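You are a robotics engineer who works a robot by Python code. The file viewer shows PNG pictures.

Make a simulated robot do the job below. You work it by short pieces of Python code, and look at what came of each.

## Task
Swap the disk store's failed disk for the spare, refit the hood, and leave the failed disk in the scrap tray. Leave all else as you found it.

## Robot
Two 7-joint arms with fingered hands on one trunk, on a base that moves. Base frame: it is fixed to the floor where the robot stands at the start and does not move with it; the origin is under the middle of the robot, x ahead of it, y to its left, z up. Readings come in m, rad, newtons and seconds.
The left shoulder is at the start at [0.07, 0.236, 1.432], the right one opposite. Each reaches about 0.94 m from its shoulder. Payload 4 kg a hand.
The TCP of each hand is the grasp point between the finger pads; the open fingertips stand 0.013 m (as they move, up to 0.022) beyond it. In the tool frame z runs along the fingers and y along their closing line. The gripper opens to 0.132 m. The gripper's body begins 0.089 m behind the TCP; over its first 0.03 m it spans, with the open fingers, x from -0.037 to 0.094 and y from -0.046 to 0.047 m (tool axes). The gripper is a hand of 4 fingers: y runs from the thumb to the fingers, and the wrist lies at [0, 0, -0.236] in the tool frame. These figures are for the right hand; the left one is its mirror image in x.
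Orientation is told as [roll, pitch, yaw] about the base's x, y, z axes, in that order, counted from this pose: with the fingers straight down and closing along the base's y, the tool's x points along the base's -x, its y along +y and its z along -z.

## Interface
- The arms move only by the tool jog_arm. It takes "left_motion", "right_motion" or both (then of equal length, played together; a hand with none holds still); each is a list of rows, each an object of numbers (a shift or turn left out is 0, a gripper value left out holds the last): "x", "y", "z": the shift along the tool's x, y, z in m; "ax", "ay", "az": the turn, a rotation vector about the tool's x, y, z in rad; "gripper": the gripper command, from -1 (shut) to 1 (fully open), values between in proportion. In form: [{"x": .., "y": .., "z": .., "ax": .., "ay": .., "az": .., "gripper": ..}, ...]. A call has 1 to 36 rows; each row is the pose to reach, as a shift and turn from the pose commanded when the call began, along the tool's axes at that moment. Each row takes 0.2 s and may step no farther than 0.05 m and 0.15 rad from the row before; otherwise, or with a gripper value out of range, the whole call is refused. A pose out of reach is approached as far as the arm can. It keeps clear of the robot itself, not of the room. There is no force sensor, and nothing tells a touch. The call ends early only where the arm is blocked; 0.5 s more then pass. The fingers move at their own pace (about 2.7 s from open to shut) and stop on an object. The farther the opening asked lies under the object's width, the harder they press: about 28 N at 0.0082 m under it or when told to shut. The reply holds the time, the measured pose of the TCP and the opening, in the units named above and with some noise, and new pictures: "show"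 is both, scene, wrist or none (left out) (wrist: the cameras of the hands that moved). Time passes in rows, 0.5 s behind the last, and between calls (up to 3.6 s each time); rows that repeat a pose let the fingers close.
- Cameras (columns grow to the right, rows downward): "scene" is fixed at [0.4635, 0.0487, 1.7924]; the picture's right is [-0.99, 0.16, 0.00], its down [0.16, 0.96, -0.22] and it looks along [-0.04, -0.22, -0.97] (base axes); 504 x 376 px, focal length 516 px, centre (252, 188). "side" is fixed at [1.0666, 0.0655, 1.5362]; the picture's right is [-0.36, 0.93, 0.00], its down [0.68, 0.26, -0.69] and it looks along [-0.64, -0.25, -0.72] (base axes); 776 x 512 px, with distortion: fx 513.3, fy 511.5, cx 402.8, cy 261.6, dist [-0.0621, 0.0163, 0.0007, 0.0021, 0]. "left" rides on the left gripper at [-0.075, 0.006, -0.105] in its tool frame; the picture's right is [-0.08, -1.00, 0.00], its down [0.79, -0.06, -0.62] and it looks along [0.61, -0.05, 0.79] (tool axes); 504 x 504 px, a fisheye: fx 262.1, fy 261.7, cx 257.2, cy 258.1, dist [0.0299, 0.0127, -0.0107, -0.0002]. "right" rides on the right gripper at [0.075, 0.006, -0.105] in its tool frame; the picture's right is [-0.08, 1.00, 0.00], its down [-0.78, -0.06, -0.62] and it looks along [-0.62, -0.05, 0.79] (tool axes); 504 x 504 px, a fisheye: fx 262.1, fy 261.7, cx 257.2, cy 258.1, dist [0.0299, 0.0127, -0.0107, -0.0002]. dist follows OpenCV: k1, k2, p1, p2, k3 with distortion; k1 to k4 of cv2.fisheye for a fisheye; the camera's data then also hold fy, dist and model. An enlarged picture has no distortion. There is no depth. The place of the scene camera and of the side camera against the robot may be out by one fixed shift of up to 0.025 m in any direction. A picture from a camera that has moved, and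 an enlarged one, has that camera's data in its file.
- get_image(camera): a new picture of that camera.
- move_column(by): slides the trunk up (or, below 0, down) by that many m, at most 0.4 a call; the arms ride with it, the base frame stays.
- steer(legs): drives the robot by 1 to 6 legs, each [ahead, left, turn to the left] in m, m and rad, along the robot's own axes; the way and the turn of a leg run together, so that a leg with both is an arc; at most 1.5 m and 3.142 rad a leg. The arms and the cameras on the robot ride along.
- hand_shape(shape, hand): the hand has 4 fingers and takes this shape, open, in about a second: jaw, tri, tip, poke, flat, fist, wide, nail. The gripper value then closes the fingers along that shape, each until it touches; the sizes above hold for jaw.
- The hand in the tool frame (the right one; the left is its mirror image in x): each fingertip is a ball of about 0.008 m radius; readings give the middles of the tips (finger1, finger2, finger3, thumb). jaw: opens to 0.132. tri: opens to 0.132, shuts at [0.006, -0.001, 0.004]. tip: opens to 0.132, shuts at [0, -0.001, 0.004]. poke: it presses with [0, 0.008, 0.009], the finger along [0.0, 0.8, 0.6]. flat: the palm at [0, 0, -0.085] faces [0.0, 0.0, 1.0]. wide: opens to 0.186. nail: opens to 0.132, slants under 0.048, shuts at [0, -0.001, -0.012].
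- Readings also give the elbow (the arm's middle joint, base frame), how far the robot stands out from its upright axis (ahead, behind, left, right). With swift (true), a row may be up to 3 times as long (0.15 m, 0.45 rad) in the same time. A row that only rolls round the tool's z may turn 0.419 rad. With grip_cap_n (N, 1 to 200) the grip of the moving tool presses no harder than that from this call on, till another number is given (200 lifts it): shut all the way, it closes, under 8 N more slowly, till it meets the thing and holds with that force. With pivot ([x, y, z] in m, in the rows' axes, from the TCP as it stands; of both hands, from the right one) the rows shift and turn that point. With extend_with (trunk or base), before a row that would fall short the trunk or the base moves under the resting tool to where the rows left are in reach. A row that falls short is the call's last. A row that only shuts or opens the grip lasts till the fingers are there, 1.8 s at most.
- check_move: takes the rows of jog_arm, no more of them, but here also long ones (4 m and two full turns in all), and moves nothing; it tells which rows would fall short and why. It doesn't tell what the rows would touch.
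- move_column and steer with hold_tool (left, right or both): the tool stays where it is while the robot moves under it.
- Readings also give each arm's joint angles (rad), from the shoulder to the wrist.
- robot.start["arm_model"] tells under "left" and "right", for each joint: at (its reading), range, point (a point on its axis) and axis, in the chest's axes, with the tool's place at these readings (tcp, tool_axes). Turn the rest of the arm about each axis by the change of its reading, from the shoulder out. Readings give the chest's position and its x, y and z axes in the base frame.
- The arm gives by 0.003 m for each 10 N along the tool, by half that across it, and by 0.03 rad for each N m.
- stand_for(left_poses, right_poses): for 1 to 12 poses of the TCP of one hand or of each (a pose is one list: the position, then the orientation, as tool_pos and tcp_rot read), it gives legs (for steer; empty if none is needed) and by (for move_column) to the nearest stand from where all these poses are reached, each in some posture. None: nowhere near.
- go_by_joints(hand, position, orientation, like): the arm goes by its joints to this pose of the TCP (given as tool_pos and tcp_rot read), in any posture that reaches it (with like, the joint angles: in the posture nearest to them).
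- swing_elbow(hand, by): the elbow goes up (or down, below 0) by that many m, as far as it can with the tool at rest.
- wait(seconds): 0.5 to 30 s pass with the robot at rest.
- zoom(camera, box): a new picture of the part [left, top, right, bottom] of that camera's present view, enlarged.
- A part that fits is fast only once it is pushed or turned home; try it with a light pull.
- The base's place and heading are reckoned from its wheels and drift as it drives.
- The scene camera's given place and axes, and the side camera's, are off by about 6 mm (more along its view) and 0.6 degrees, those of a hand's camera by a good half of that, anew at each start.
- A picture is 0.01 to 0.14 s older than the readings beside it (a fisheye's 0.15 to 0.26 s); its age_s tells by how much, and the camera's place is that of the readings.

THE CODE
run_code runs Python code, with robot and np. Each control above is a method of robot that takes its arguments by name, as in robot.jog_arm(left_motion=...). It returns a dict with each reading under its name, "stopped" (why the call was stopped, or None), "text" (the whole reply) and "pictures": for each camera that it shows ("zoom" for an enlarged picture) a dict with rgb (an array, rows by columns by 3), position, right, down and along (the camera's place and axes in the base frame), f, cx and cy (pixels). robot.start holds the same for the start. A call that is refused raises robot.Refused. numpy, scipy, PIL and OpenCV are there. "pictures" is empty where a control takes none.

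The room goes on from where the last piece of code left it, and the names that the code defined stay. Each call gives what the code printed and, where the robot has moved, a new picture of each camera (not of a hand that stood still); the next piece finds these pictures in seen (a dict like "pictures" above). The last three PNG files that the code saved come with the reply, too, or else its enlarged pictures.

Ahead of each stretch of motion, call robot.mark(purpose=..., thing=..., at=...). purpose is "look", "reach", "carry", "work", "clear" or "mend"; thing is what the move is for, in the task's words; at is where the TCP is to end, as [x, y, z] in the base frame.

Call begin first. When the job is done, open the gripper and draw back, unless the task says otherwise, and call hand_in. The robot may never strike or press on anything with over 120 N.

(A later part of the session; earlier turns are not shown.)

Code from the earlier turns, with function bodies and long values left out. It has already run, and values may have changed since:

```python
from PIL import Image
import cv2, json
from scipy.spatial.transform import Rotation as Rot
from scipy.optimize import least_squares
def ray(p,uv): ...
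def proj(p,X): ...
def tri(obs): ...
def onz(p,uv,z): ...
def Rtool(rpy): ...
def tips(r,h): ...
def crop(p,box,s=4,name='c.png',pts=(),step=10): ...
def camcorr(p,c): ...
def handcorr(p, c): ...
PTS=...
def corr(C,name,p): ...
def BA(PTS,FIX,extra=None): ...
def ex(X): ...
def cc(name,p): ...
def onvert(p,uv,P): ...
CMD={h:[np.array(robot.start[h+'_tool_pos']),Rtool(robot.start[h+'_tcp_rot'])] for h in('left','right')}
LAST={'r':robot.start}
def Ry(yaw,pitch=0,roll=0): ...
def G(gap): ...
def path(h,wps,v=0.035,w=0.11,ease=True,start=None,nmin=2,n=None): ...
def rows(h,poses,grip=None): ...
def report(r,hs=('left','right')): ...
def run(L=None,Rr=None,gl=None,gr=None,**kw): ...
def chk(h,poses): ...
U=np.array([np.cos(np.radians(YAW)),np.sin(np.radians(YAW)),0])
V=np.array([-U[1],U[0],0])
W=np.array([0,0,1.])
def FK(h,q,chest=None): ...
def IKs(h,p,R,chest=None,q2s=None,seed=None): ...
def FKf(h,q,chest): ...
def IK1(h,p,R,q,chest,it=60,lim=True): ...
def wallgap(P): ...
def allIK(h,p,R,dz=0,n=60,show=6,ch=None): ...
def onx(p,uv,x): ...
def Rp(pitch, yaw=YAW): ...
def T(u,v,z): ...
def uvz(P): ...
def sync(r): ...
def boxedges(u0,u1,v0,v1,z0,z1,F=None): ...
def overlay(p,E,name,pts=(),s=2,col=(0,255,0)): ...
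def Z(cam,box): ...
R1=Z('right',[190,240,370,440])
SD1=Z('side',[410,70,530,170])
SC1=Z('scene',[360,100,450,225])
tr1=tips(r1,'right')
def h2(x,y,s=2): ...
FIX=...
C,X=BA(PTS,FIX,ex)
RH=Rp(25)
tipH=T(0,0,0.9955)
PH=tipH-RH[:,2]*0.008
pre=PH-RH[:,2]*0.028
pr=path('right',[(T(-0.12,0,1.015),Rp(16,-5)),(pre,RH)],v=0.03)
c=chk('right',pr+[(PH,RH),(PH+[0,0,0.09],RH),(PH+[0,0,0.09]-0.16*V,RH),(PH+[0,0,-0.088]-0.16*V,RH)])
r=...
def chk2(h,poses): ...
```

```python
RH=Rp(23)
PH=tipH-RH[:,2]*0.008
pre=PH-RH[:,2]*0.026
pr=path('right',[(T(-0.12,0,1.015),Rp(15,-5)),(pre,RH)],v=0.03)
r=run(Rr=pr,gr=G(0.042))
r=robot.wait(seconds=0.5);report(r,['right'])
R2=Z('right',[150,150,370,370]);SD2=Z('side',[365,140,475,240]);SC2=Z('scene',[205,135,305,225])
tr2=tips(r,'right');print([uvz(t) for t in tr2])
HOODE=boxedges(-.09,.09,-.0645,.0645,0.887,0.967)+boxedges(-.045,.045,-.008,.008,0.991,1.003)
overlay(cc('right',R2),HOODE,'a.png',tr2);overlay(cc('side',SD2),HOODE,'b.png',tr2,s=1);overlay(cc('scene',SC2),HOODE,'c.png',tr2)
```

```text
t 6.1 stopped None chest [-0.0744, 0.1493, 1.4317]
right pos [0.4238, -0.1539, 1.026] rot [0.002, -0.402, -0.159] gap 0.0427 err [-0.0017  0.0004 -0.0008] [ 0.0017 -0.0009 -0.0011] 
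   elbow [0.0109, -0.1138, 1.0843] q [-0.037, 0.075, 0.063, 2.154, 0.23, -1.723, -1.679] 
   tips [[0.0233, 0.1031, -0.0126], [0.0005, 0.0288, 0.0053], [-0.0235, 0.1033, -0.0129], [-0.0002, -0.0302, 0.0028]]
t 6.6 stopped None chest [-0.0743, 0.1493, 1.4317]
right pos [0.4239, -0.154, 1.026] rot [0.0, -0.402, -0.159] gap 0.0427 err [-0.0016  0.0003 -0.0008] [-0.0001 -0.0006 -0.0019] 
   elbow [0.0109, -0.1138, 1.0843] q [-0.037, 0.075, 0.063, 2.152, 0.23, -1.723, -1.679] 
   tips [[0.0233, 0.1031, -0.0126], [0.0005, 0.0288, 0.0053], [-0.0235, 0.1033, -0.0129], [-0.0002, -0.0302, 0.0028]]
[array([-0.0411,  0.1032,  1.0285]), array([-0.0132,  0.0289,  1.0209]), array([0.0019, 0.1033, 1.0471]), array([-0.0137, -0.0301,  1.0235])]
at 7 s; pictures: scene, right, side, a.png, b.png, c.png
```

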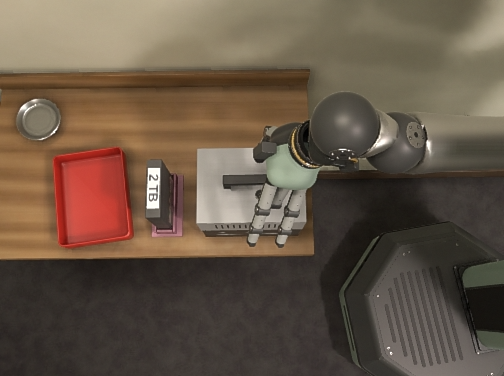

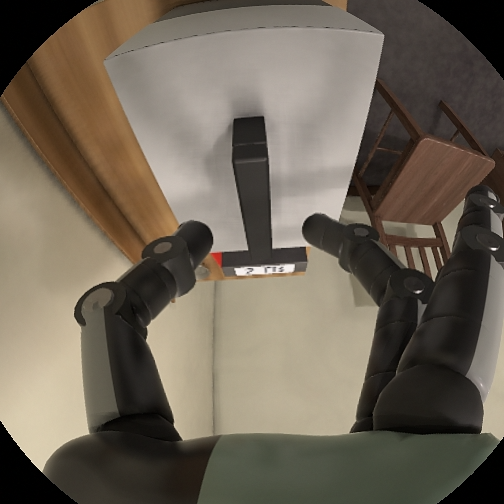

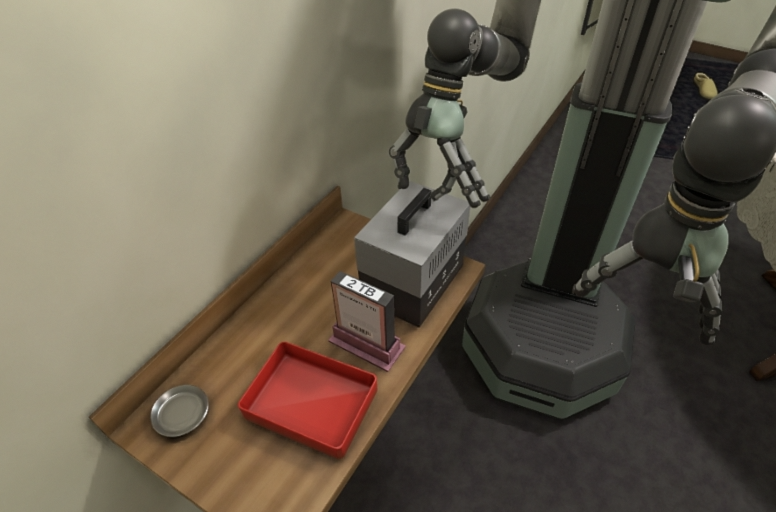

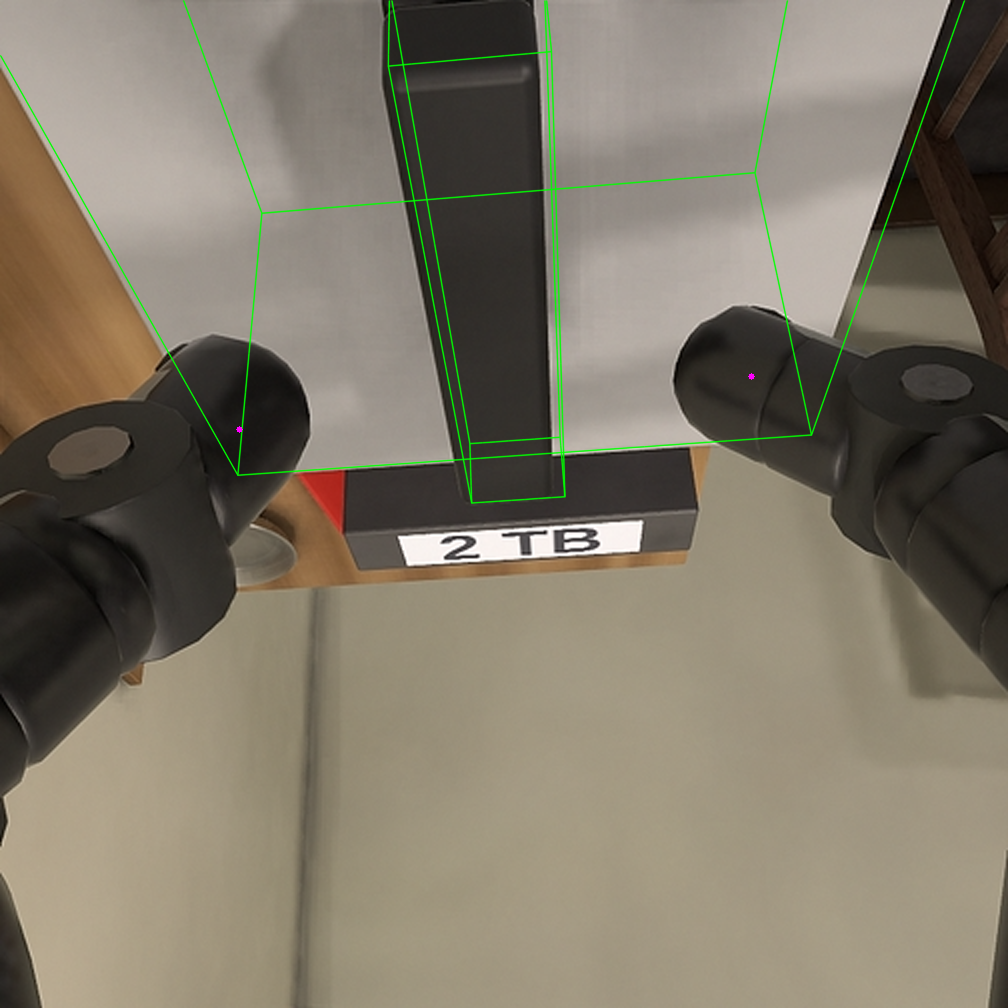

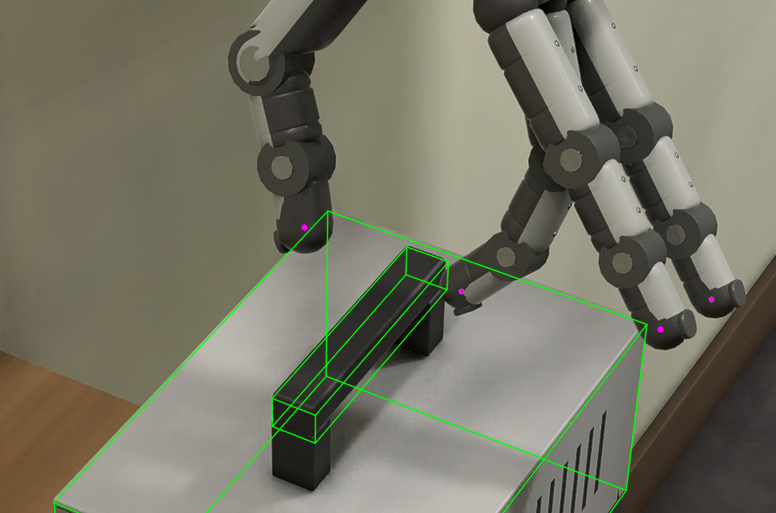

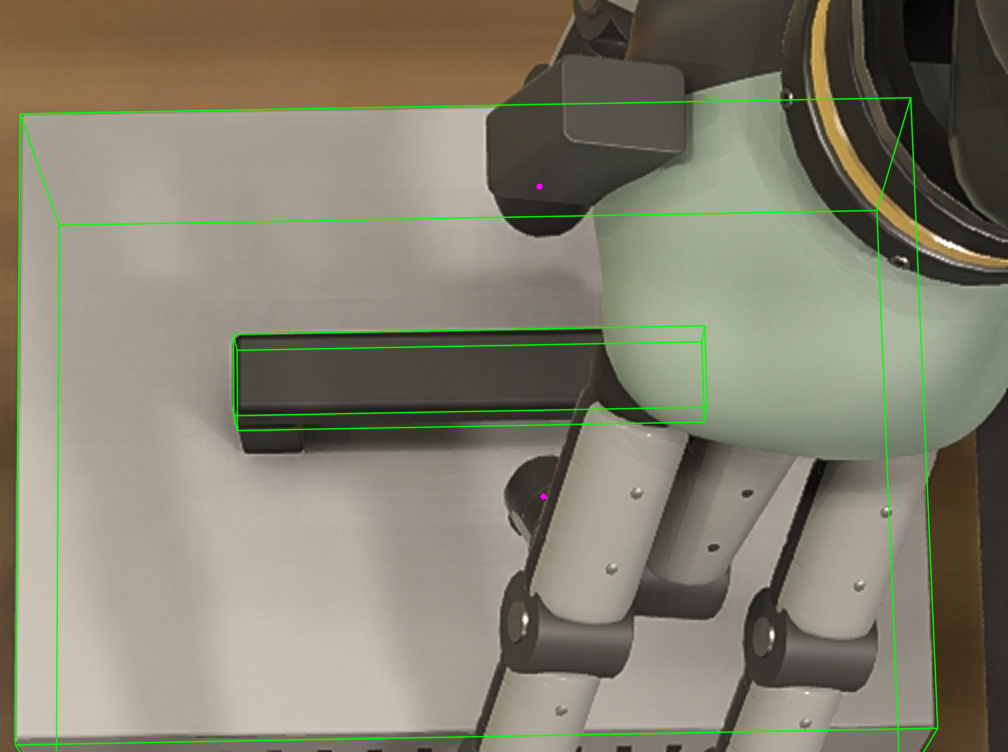

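```python
PH=CMD['right'][0]+0.0135*U-0.0267*W
pr=path('right',[(PH,RH)],v=0.012,ease=False)
pr=pr+[pr[-1]]*2
r=run(Rr=pr,gr=[G(0.042),G(0.038),G(0.034),G(0.03),-1][-len(pr):])
print(len(pr))
r=robot.wait(seconds=0.5);report(r,['right'])
R3=Z('right',[150,150,370,370]);SD3=Z('side',[365,150,475,250]);SC3=Z('scene',[190,135,315,240])
tr3=tips(r,'right');print([uvz(t) for t in tr3])
overlay(cc('right',R3),HOODE,'a.png',tr3);overlay(cc('side',SD3),HOODE,'b.png',tr3,s=1);overlay(cc('scene',SC3),HOODE,'c.png',tr3)
```

```text
t 10.1 stopped None chest [-0.0742, 0.1471, 1.4327]
right pos [0.4385, -0.1561, 0.9982] rot [0.004, -0.4, -0.159] gap 0.0127 err [-0.0003  0.0003 -0.0019] [ 0.0039  0.0008 -0.0004] 
   elbow [0.0116, -0.1047, 1.0862] q [-0.026, 0.045, 0.079, 2.066, 0.225, -1.642, -1.702] 
   tips [[0.023, 0.0787, 0.0024], [0.0004, 0.0119, 0.0032], [-0.0222, 0.0786, 0.0031], [-0.0005, -0.0148, 0.0025]]
5
t 10.6 stopped None chest [-0.0743, 0.1472, 1.4328]
right pos [0.4385, -0.1561, 0.9982] rot [0.004, -0.4, -0.159] gap 0.0127 err [-0.0003  0.0003 -0.0019] [ 0.0039  0.0008 -0.0004] 
   elbow [0.0116, -0.1047, 1.0862] q [-0.028, 0.045, 0.08, 2.066, 0.225, -1.641, -1.702] 
   tips [[0.0228, 0.0776, 0.0039], [0.0004, 0.0119, 0.0032], [-0.0225, 0.0775, 0.004], [-0.0005, -0.0148, 0.0025]]
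[array([-0.0196,  0.0779,  0.986 ]), array([0.0007, 0.0122, 0.9951]), array([0.0222, 0.0778, 1.0036]), array([ 0.0013, -0.0145,  0.996 ])]
at 11 s; pictures: scene, right, side, a.png, b.png, c.png
```

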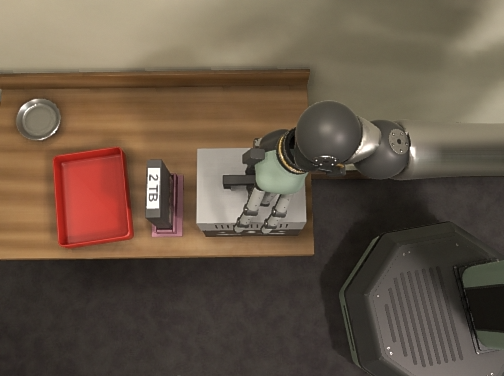

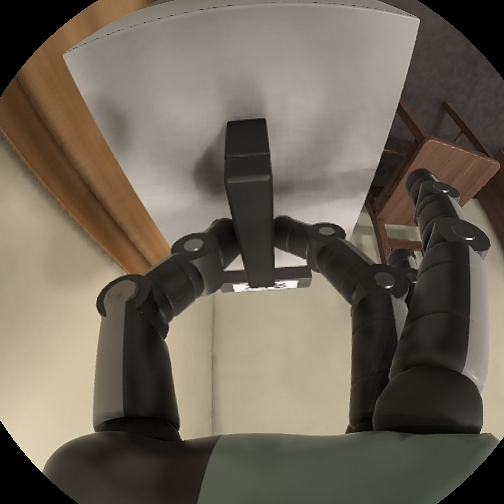

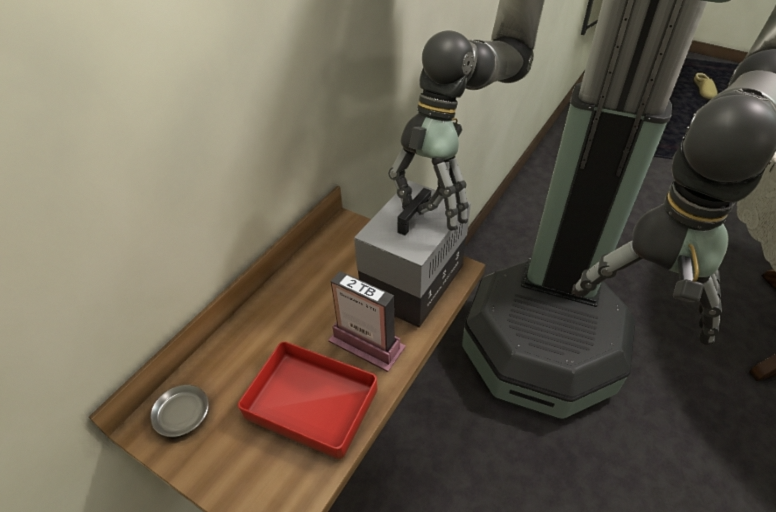

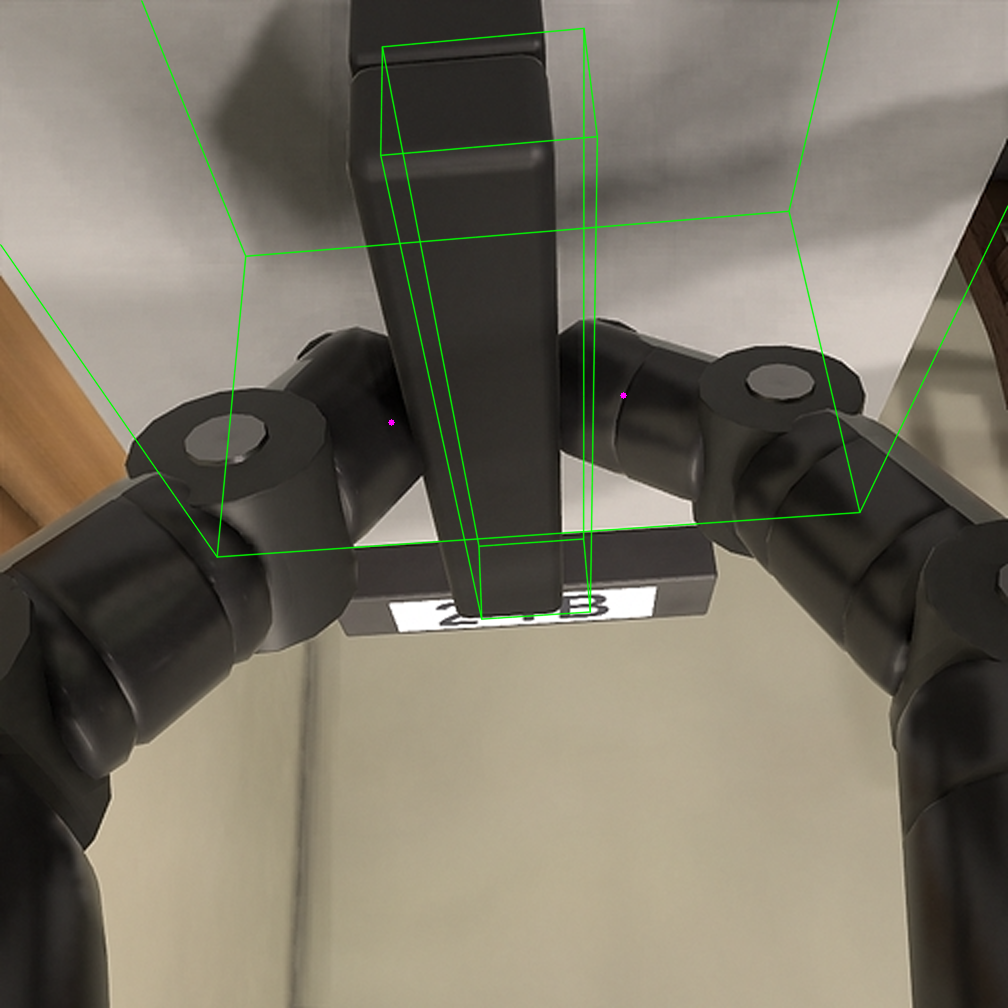

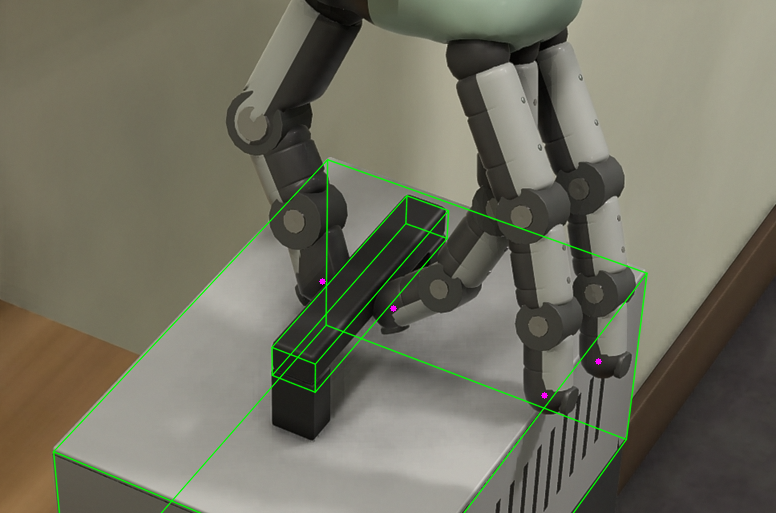

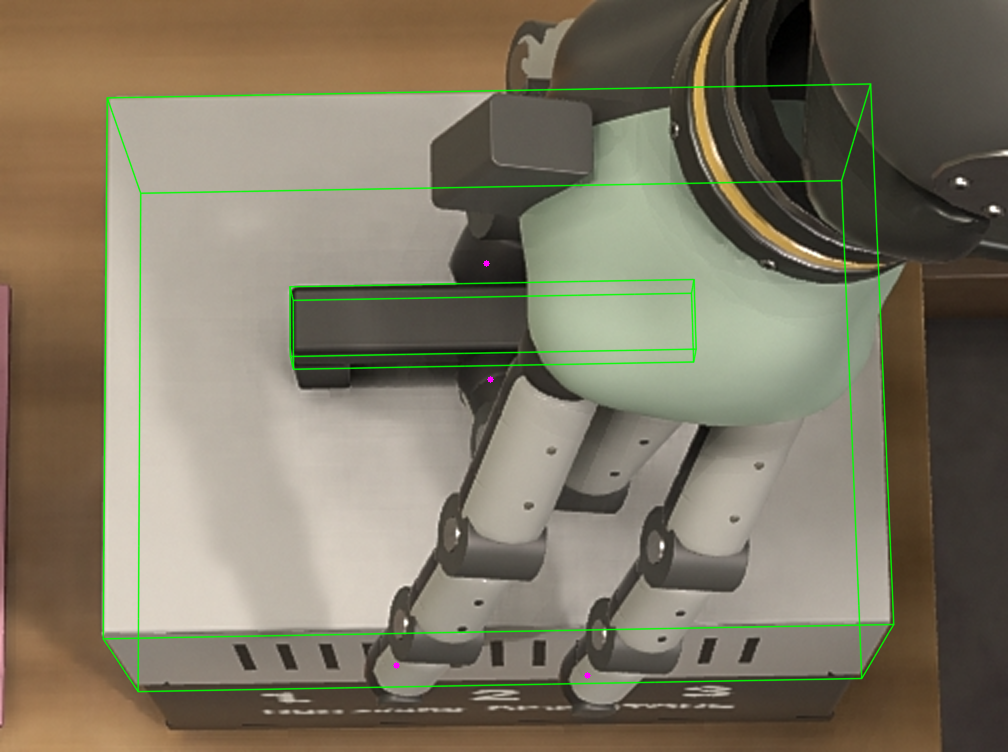

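```python
GRASP_H=dict(cmd=[CMD['right'][0].copy(),CMD['right'][1].copy()],r=r,R3=R3,SD3=SD3,SC3=SC3)
PARK=PH+0.03*U-0.157*V-0.087*W
robot.mark(purpose='carry',thing='hood',at=[float(v) for v in PARK])
pr=[(PH+[0,0,z],RH) for z in (0.004,0.012,0.025,0.043,0.062,0.078,0.088,0.092)]
r=run(Rr=pr)
SD4=Z('side',[345,130,495,330]);SC4=Z('scene',[170,110,340,250])
overlay(cc('side',SD4),boxedges(-.09,.09,-.0645,.0645,0.887+.091,0.967+.091),'b.png',s=1);overlay(cc('scene',SC4),boxedges(-.09,.09,-.0645,.0645,0.887+.091,0.967+.091),'c.png')
```

```text
t 13.3 stopped None chest [-0.0746, 0.1474, 1.4328]
right pos [0.4383, -0.1561, 1.0918] rot [0.004, -0.4, -0.159] gap 0.0128 err [-0.0005  0.0003 -0.0003] [ 0.0039  0.0008 -0.0004] 
   elbow [0.0575, -0.1364, 1.0925] q [0.105, 0.133, 0.047, 2.201, 0.237, -1.918, -1.656] 
   tips [[0.0228, 0.0776, 0.0039], [0.0004, 0.0119, 0.0032], [-0.0225, 0.0775, 0.004], [-0.0005, -0.0148, 0.0025]]
at 13 s; pictures: scene, right, side, b.png, c.png
```

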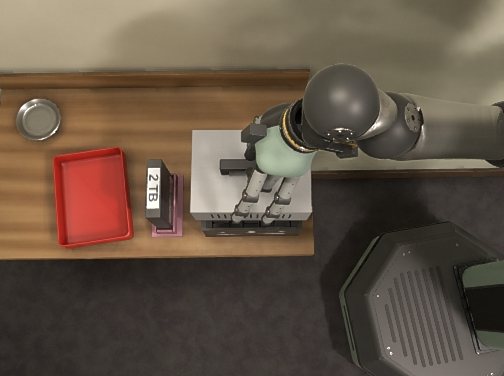

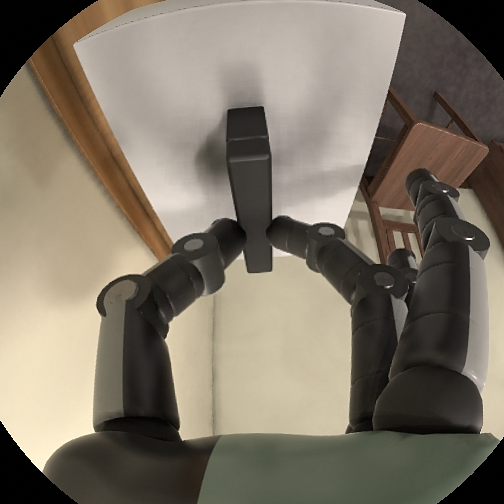

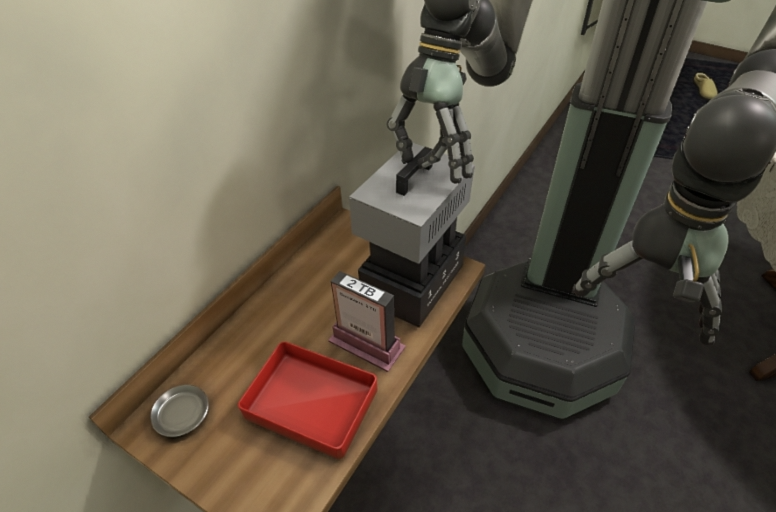

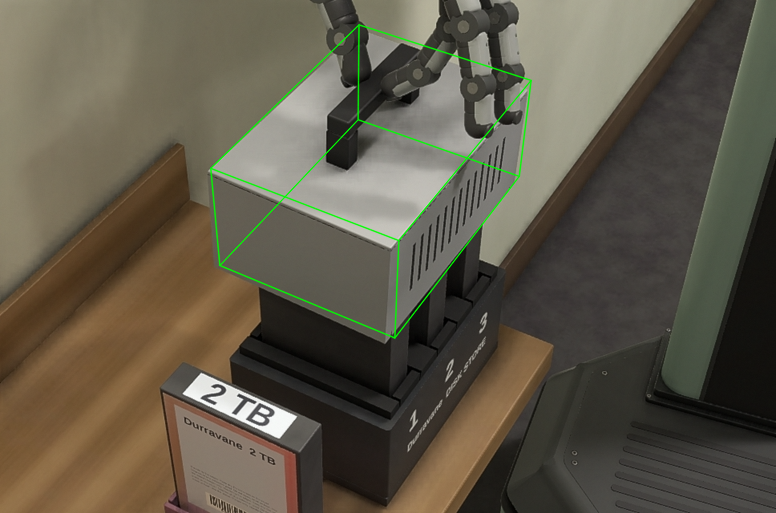

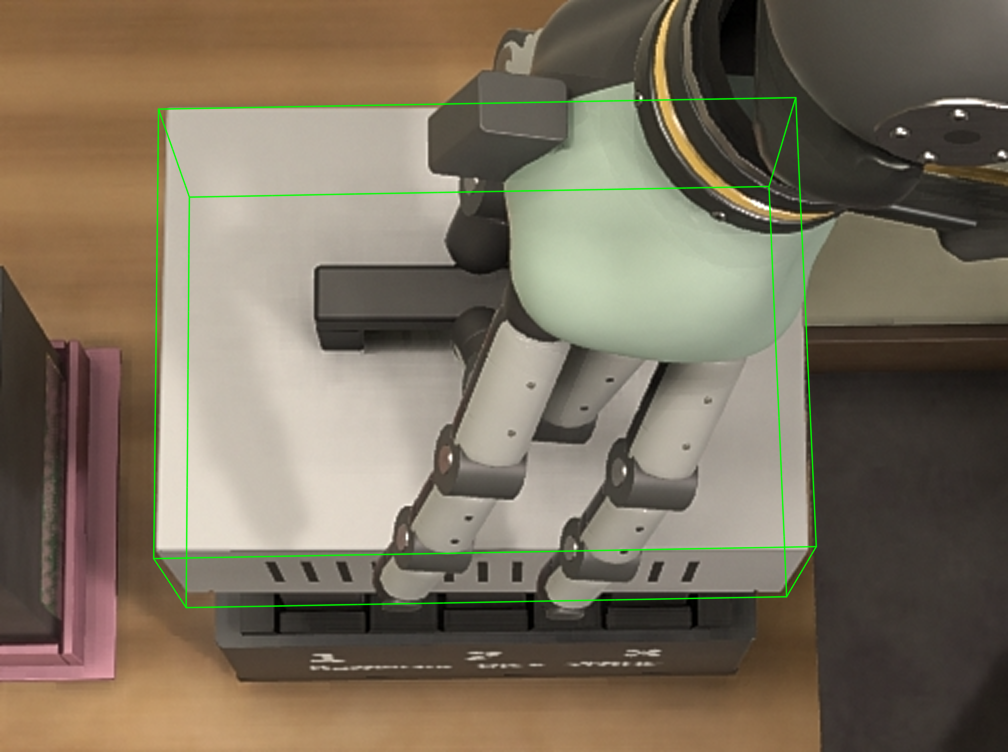

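```python
R4=Z('right',[150,150,370,370]);SD4b=Z('side',[375,120,465,205]);R4b=Z('right',[50,0,450,400])
```

```text
at 13 s; pictures: 062_zoom.png, 063_zoom.png, 064_zoom.png
```

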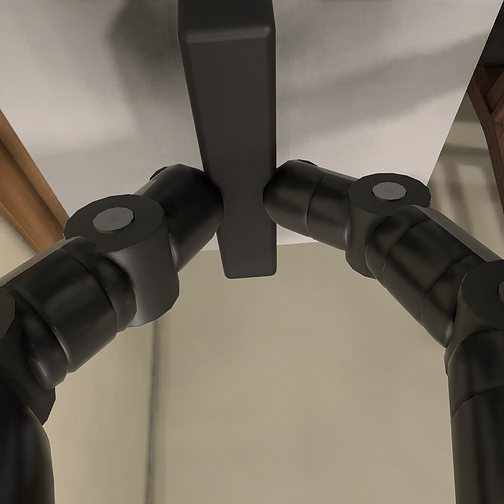

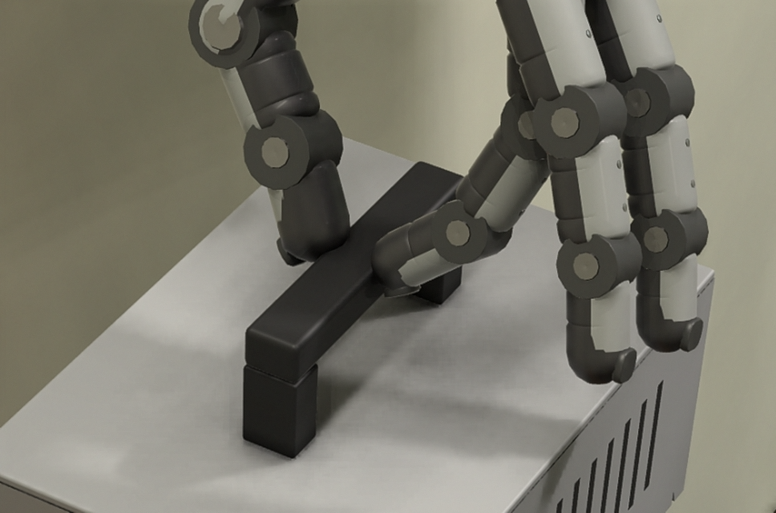

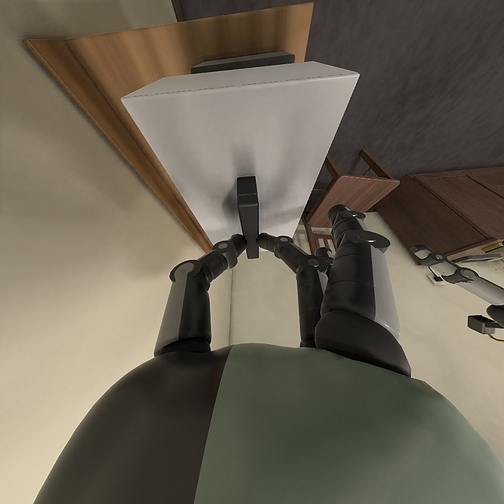

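```python
a=seen['right']['rgb'];g=robot.get_image(camera='right');b=g['pictures']['right']['rgb'];print(g['clock'] if 'clock' in g else g['text'])
Image.fromarray(np.hstack([cv2.resize(x[90:300,190:320],None,fx=4,fy=4,interpolation=cv2.INTER_CUBIC) for x in (a,b)])).save('a.png')
def toolof(r,h='right'): return np.array(r[h+'_tool_pos']),Rtool(r[h+'_tcp_rot'])
def fitpose(model,obs,x0=None,prior=None):
    """obs: list of (corrected picture, model point name, uv); returns the shift in uvz and rotation about uvz axes (deg)"""
    B=np.array([U,V,W]).T
    def pt(x,m): return T(0,0,0)+B@(Rot.from_rotvec(x[3:]).as_matrix()@(np.array(m)-model)+model+x[:3])
    def res(x):
        r=[(proj(p,pt(x,m))-uv) for p,m,uv in obs]
        if prior is not None: r.append(x/np.array(prior))
        return np.concatenate(r)
    s=least_squares(res,np.zeros(6) if x0 is None else x0,x_scale=0.01)
    return s.x[:3],np.degrees(s.x[3:]),np.round(s.fun,1)
piv=np.array([0,0,0.997])
s4=cc('side',SD4);c4=cc('scene',SC4)
print(fitpose(piv,[(s4,(.09,-.0645,.967),(208,171)),(s4,(.09,.0645,.967),(393,246)),(s4,(.09,.0645,.887),(389,344)),(s4,(.09,-.0645,.887),(217,266)),
 (c4,(.09,-.0645,.967),h2(166,109)),(c4,(.09,.0645,.967),h2(157,552)),(c4,(-.09,.0645,.967),h2(814,547))]))
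print(uvz(np.mean([tips(LAST['r'],'right')[i] for i in(1,3)],axis=0)))
```

```text
taken
(array([-0.0008, -0.0014,  0.0854]), array([-0.7019,  0.0846, -0.658 ]), array([ 0.6,  0.4,  0.8,  0.8, -0. , -1.7, -0.4,  1. , -0. , -1.8, -0.1,
        0.3, -0.2,  0.4]))
[ 0.0008 -0.0012  1.0892]
at 13 s; pictures: a.png
```

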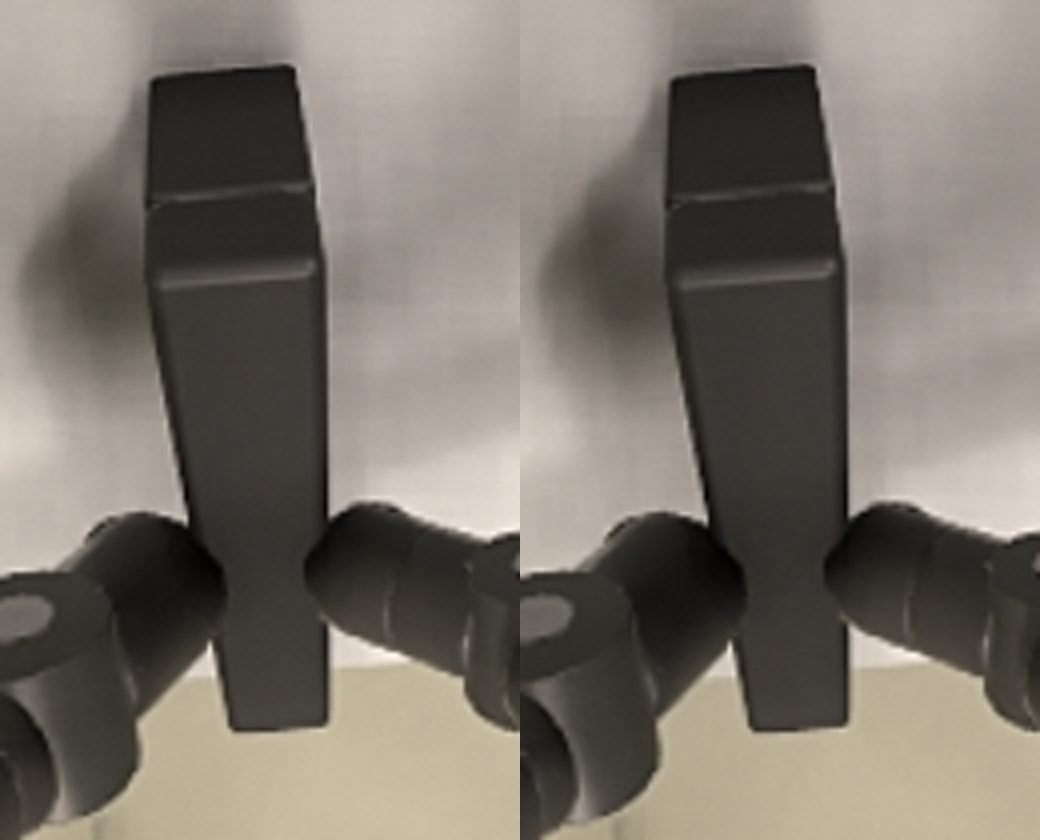

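```python
A0=Z('right',[205,195,305,295]);B0=Z('side',[375,120,465,205])
r=robot.wait(seconds=0.5);report(r,['right'])
A1=Z('right',[205,195,305,295]);B1=Z('side',[375,120,465,205])
def gray(p): return cv2.cvtColor(p['rgb'],cv2.COLOR_RGB2GRAY).astype(np.float32)
def shift(p,q,box,m=14):
    l,t,rr,b=box;tp=gray(p)[t:b,l:rr];s=cv2.matchTemplate(gray(q)[t-m:b+m,l-m:rr+m],tp,cv2.TM_CCOEFF_NORMED)
    _,mx,_,(x,y)=cv2.minMaxLoc(s)
    def sub(a,b,c): return 0.5*(a-c)/(a-2*b+c)
    return (x-m+sub(s[y,x-1],s[y,x],s[y,x+1]) if 0<x<2*m else x-m, y-m+sub(s[y-1,x],s[y,x],s[y+1,x]) if 0<y<2*m else y-m,mx)
print(shift(A0,A1,(190,330,370,420)),shift(B0,B1,(225,310,335,470)),shift(B0,B1,(230,100,350,200)))
Image.fromarray(np.hstack([A0['rgb'],A1['rgb']])).save('a.png')
```

```text
t 13.8 stopped None chest [-0.0746, 0.1474, 1.4328]
right pos [0.4382, -0.1563, 1.0918] rot [0.004, -0.4, -0.159] gap 0.0127 err [-0.0006  0.0001 -0.0003] [ 0.0039  0.0008 -0.0004] 
   elbow [0.0579, -0.1333, 1.0946] q [0.105, 0.133, 0.047, 2.201, 0.237, -1.918, -1.656] 
   tips [[0.0228, 0.0776, 0.0039], [0.0004, 0.0119, 0.0032], [-0.0225, 0.0775, 0.004], [-0.0005, -0.0148, 0.0025]]
(np.float32(-0.062438358), np.float32(-0.14225747), 0.9992480278015137) (np.float32(1.9268067), np.float32(2.0387137), 0.998568594455719) (np.float32(1.6957338), np.float32(1.8366461), 0.9931706190109253)
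at 14 s; pictures: scene, side, a.png
```

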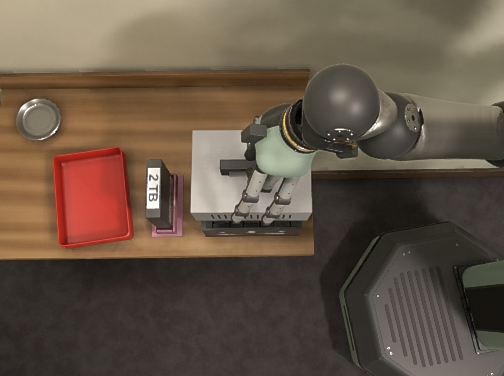

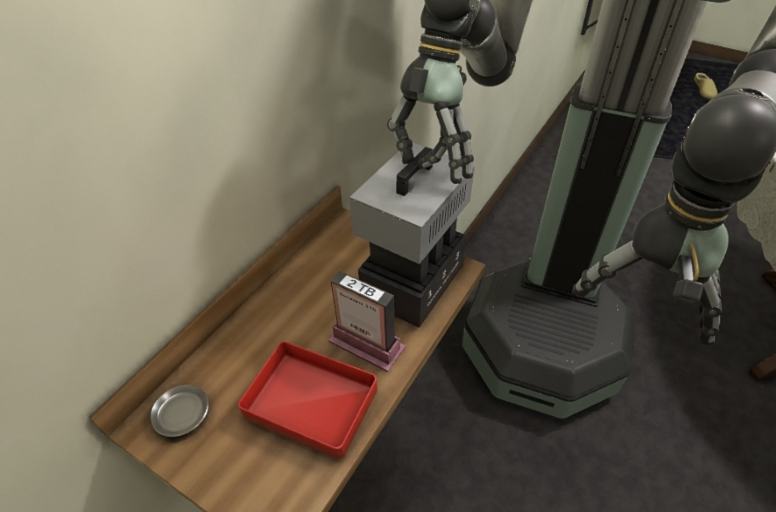

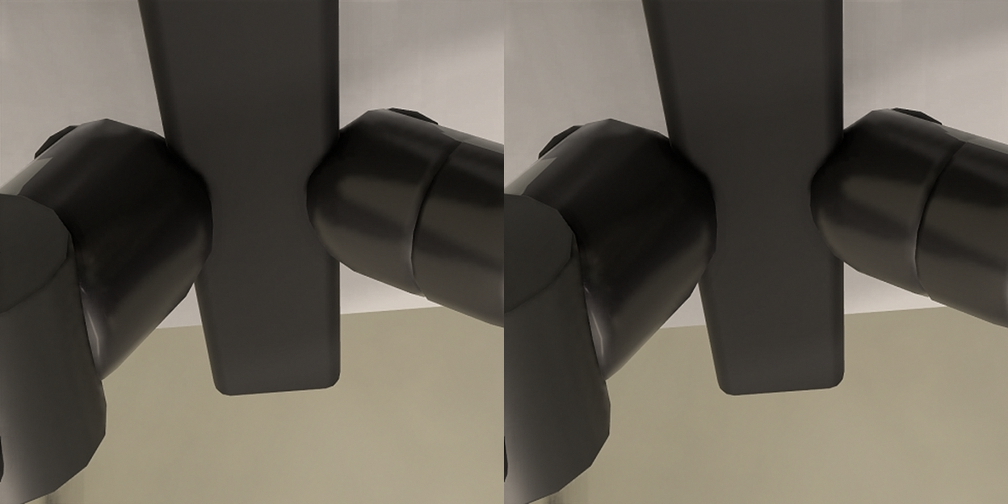

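```python
top=CMD['right'][0].copy()
d=0.115*U-0.162*V
PARK=top+d-0.1745*W
robot.mark(purpose='carry',thing='hood',at=[float(v) for v in PARK])
pr=path('right',[(top+0.05*U-0.095*V+0.002*W,RH),(top+0.105*U-0.152*V-0.012*W,RH),(top+d-0.06*W,RH),(PARK+0.012*W,RH)],v=0.024)
pr+=[(PARK+0.006*W,RH),(PARK+0.002*W,RH),(PARK,RH)]
print(len(pr));t=chk2('right',pr);print(t)
if 'every' in t:
    r=run(Rr=pr)
    R5=Z('right',[150,150,370,370]);SD5=Z('side',[260,170,480,370]);SC5=Z('scene',[130,70,320,245])
```

```text
20
every row is in reach
t 18.2 stopped None chest [-0.0786, 0.1526, 1.4315]
right pos [0.5284, -0.3351, 0.9388] rot [-0.006, -0.421, -0.157] gap 0.0001 err [ 0.0013 -0.0007  0.0212] [-0.0085 -0.0185 -0.0023] 
   elbow [0.1469, -0.1064, 1.1216] q [0.387, 0.007, 0.62, 1.435, 0.164, -1.374, -2.208] 
   tips [[0.0228, 0.0888, -0.0022], [-0.0006, 0.0009, 0.0017], [-0.0231, 0.0888, -0.0013], [-0.0006, -0.0089, 0.0025]]
at 18 s; pictures: scene, right, left, side, 074_zoom.png, 075_zoom.png, 076_zoom.png
```

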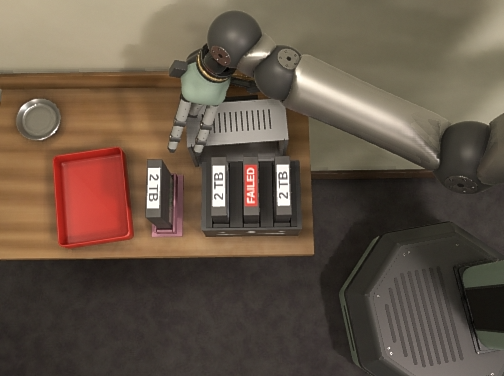

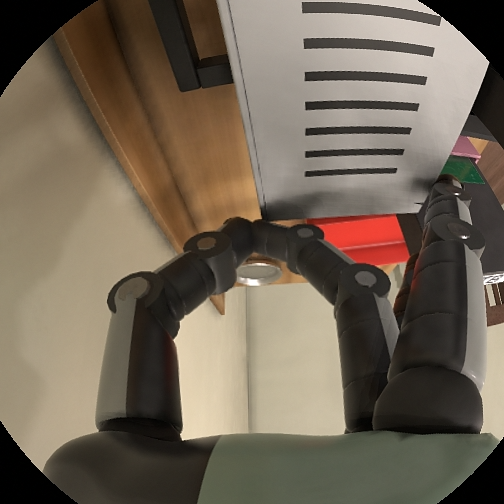

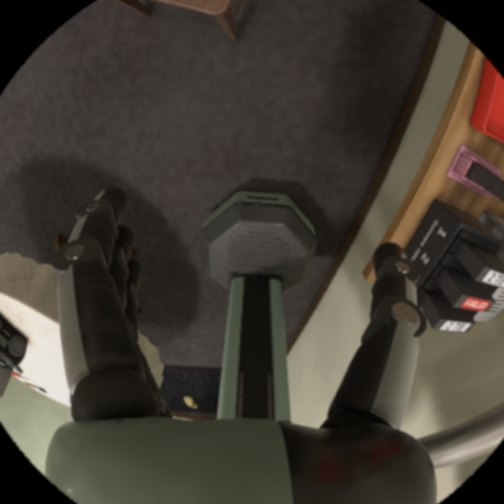

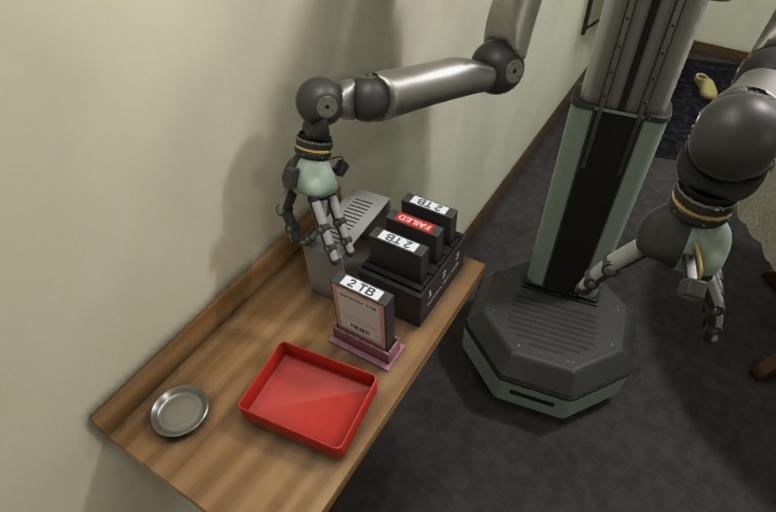

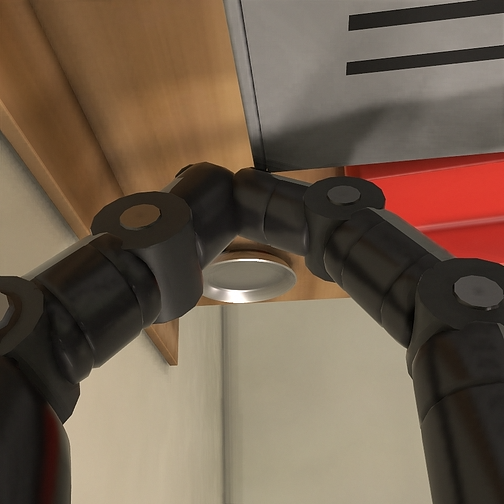

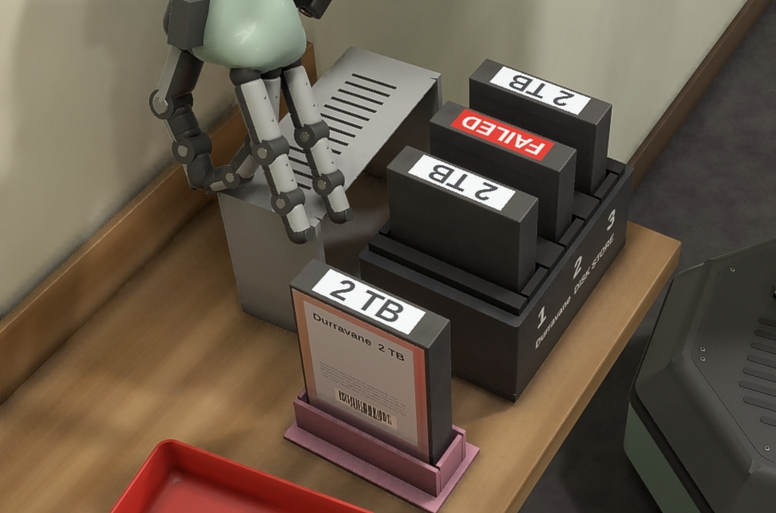

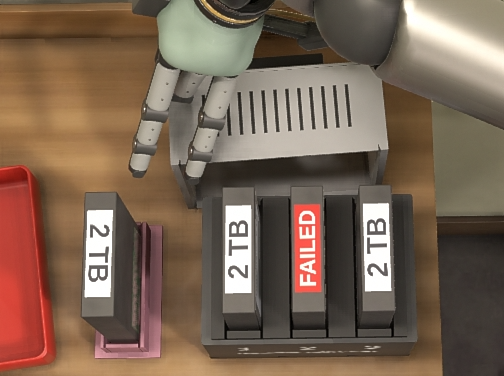

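```python
robot.mark(purpose='mend',thing='hood',at=[float(v) for v in PARK+0.07*W])
pr=[(PARK+z*W,RH) for z in (0.02,0.045,0.063,0.07)]
r=run(Rr=pr,gr=G(0.05))
SD6=Z('side',[280,165,480,335]);SC6=Z('scene',[175,80,320,245]);R6=Z('right',[120,0,504,300])
```

```text
t 19.5 stopped None chest [-0.0736, 0.1468, 1.4316]
right pos [0.5274, -0.3367, 0.9873] rot [0.003, -0.399, -0.158] gap 0.0493 err [ 0.0003 -0.0023 -0.0003] [0.0031 0.002  0.0002] 
   elbow [0.1466, -0.1183, 1.1211] q [0.389, 0.047, 0.56, 1.553, 0.175, -1.538, -2.157] 
   tips [[0.0229, 0.0995, -0.0111], [0.0, 0.0336, 0.0054], [-0.0231, 0.0997, -0.0103], [0.0007, -0.035, 0.004]]
at 19 s; pictures: scene, right, left, side, 079_zoom.png, 080_zoom.png, 081_zoom.png
```

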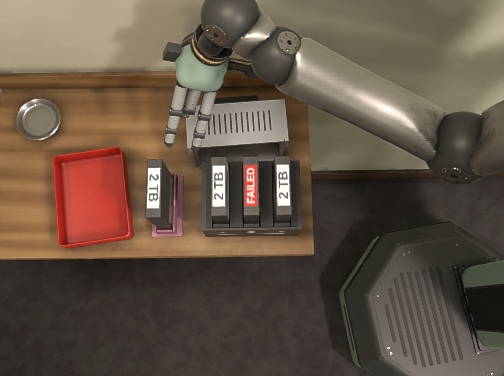

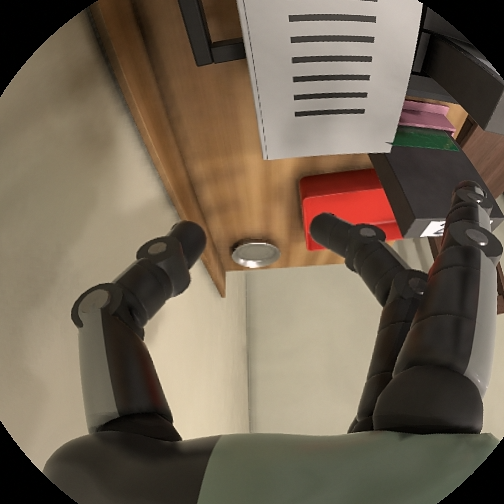

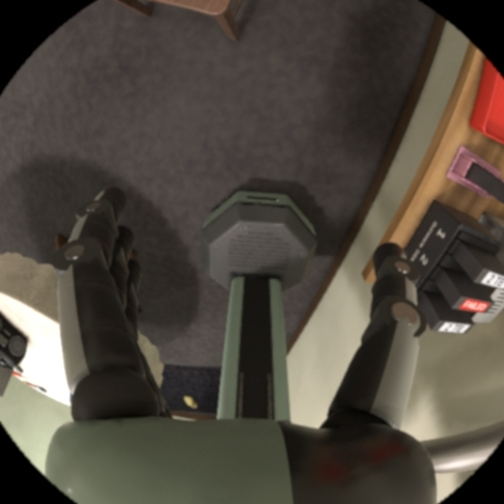

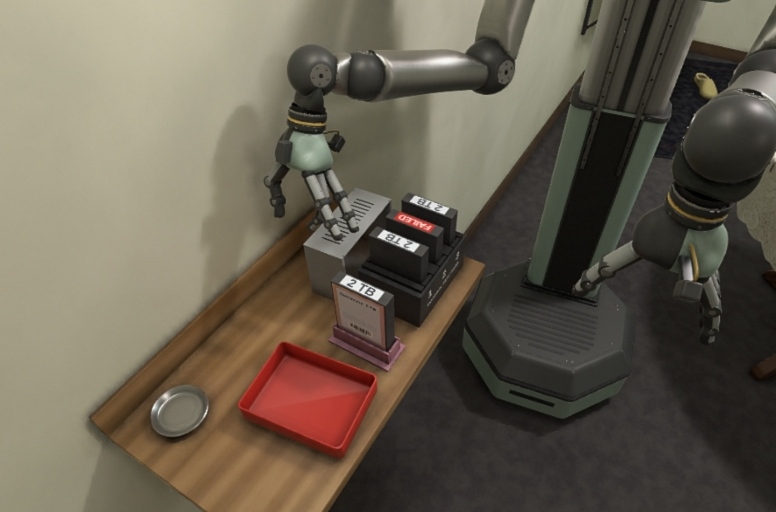

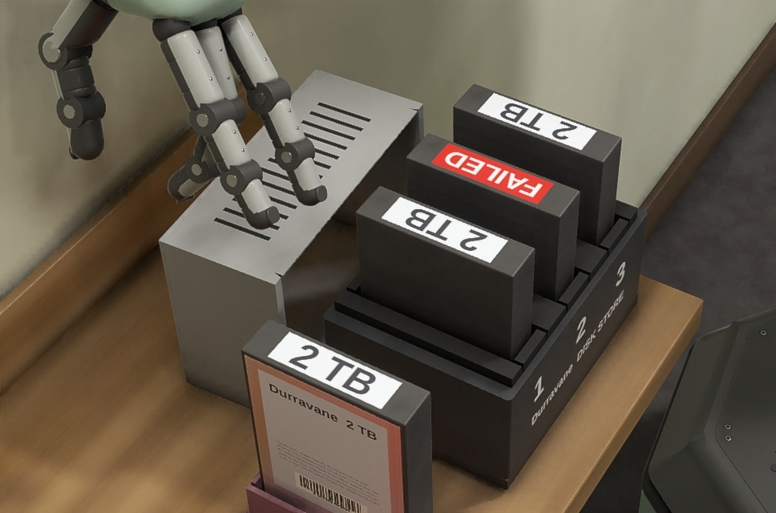

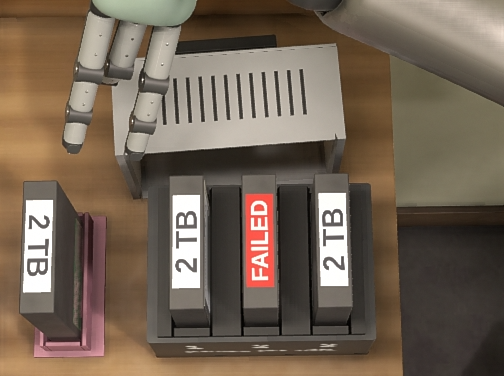

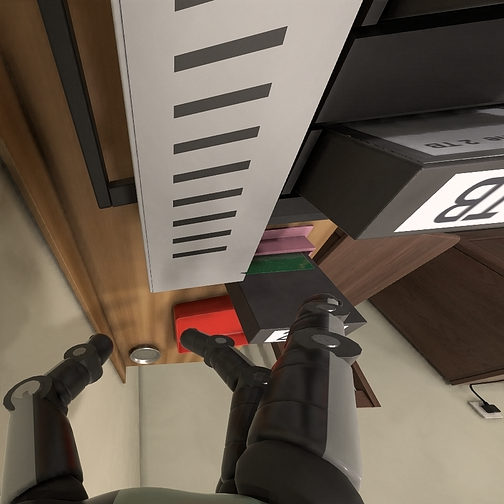

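```python
SD7=Z('side',[355,185,475,305]);SC7=Z('scene',[195,148,310,242]);SC8=Z('scene',[228,148,278,242])
s6=cc('side',SD6);c6=cc('scene',SC6)
def t2(*o):
    P,e=tri(o);return uvz(P),e
print('hood',t2((s6,(318,70)),(c6,(337,44))),t2((s6,(424,104)),(c6,(345,138))),t2((s6,(283,285)),(c6,(116,157))),uvz(onz(s6,(160,241),0.929)))
print('failed',t2((s6,(407,155)),(c6,(243,175))),t2((s6,(428,133)),(c6,(275,175))),t2((s6,(579,190)),(c6,(277,309))),t2((s6,(562,215)),(c6,(243,309))))
print('bay1',t2((s6,(356,213)),(c6,(170,177))),t2((s6,(380,186)),(c6,(203,177))),t2((s6,(534,249)),(c6,(204,309))),t2((s6,(514,277)),(c6,(169,309))))
print('bay3',t2((s6,(454,106)),(c6,(314,174))),t2((s6,(474,84)),(c6,(347,174))),t2((s6,(621,139)),(c6,(352,307))),t2((s6,(605,162)),(c6,(318,307))))
```

```text
hood (array([-0.064 , -0.167 ,  0.9278]), [0.0003, 0.0003]) (array([-0.0676, -0.088 ,  0.9292]), [0.0004, 0.0004]) (array([ 0.11  , -0.0754,  0.9282]), [0.0012, 0.0012]) [ 0.1173 -0.1561  0.929 ]
failed (array([ 0.0118, -0.0503,  0.9621]), [0.0004, 0.0004]) (array([-0.012 , -0.0501,  0.9616]), [0.0005, 0.0005]) (array([-0.0113,  0.051 ,  0.9627]), [0.0006, 0.0006]) (array([0.0129, 0.0517, 0.9636]), [0.0003, 0.0003])
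bay1 (array([ 0.0662, -0.0506,  0.9596]), [0.0006, 0.0006]) (array([ 0.0416, -0.0499,  0.9612]), [0.0007, 0.0007]) (array([0.0414, 0.0499, 0.96  ]), [0.0003, 0.0003]) (array([0.0665, 0.0503, 0.9606]), [0.0005, 0.0005])
bay3 (array([-0.0411, -0.0497,  0.962 ]), [0.0, 0.0]) (array([-0.0655, -0.0495,  0.9621]), [0.0003, 0.0003]) (array([-0.0658,  0.0507,  0.9607]), [0.0001, 0.0001]) (array([-0.0413,  0.0513,  0.9618]), [0.0008, 0.0008])
at 19 s; pictures: 083_zoom.png, 084_zoom.png, 085_zoom.png
```

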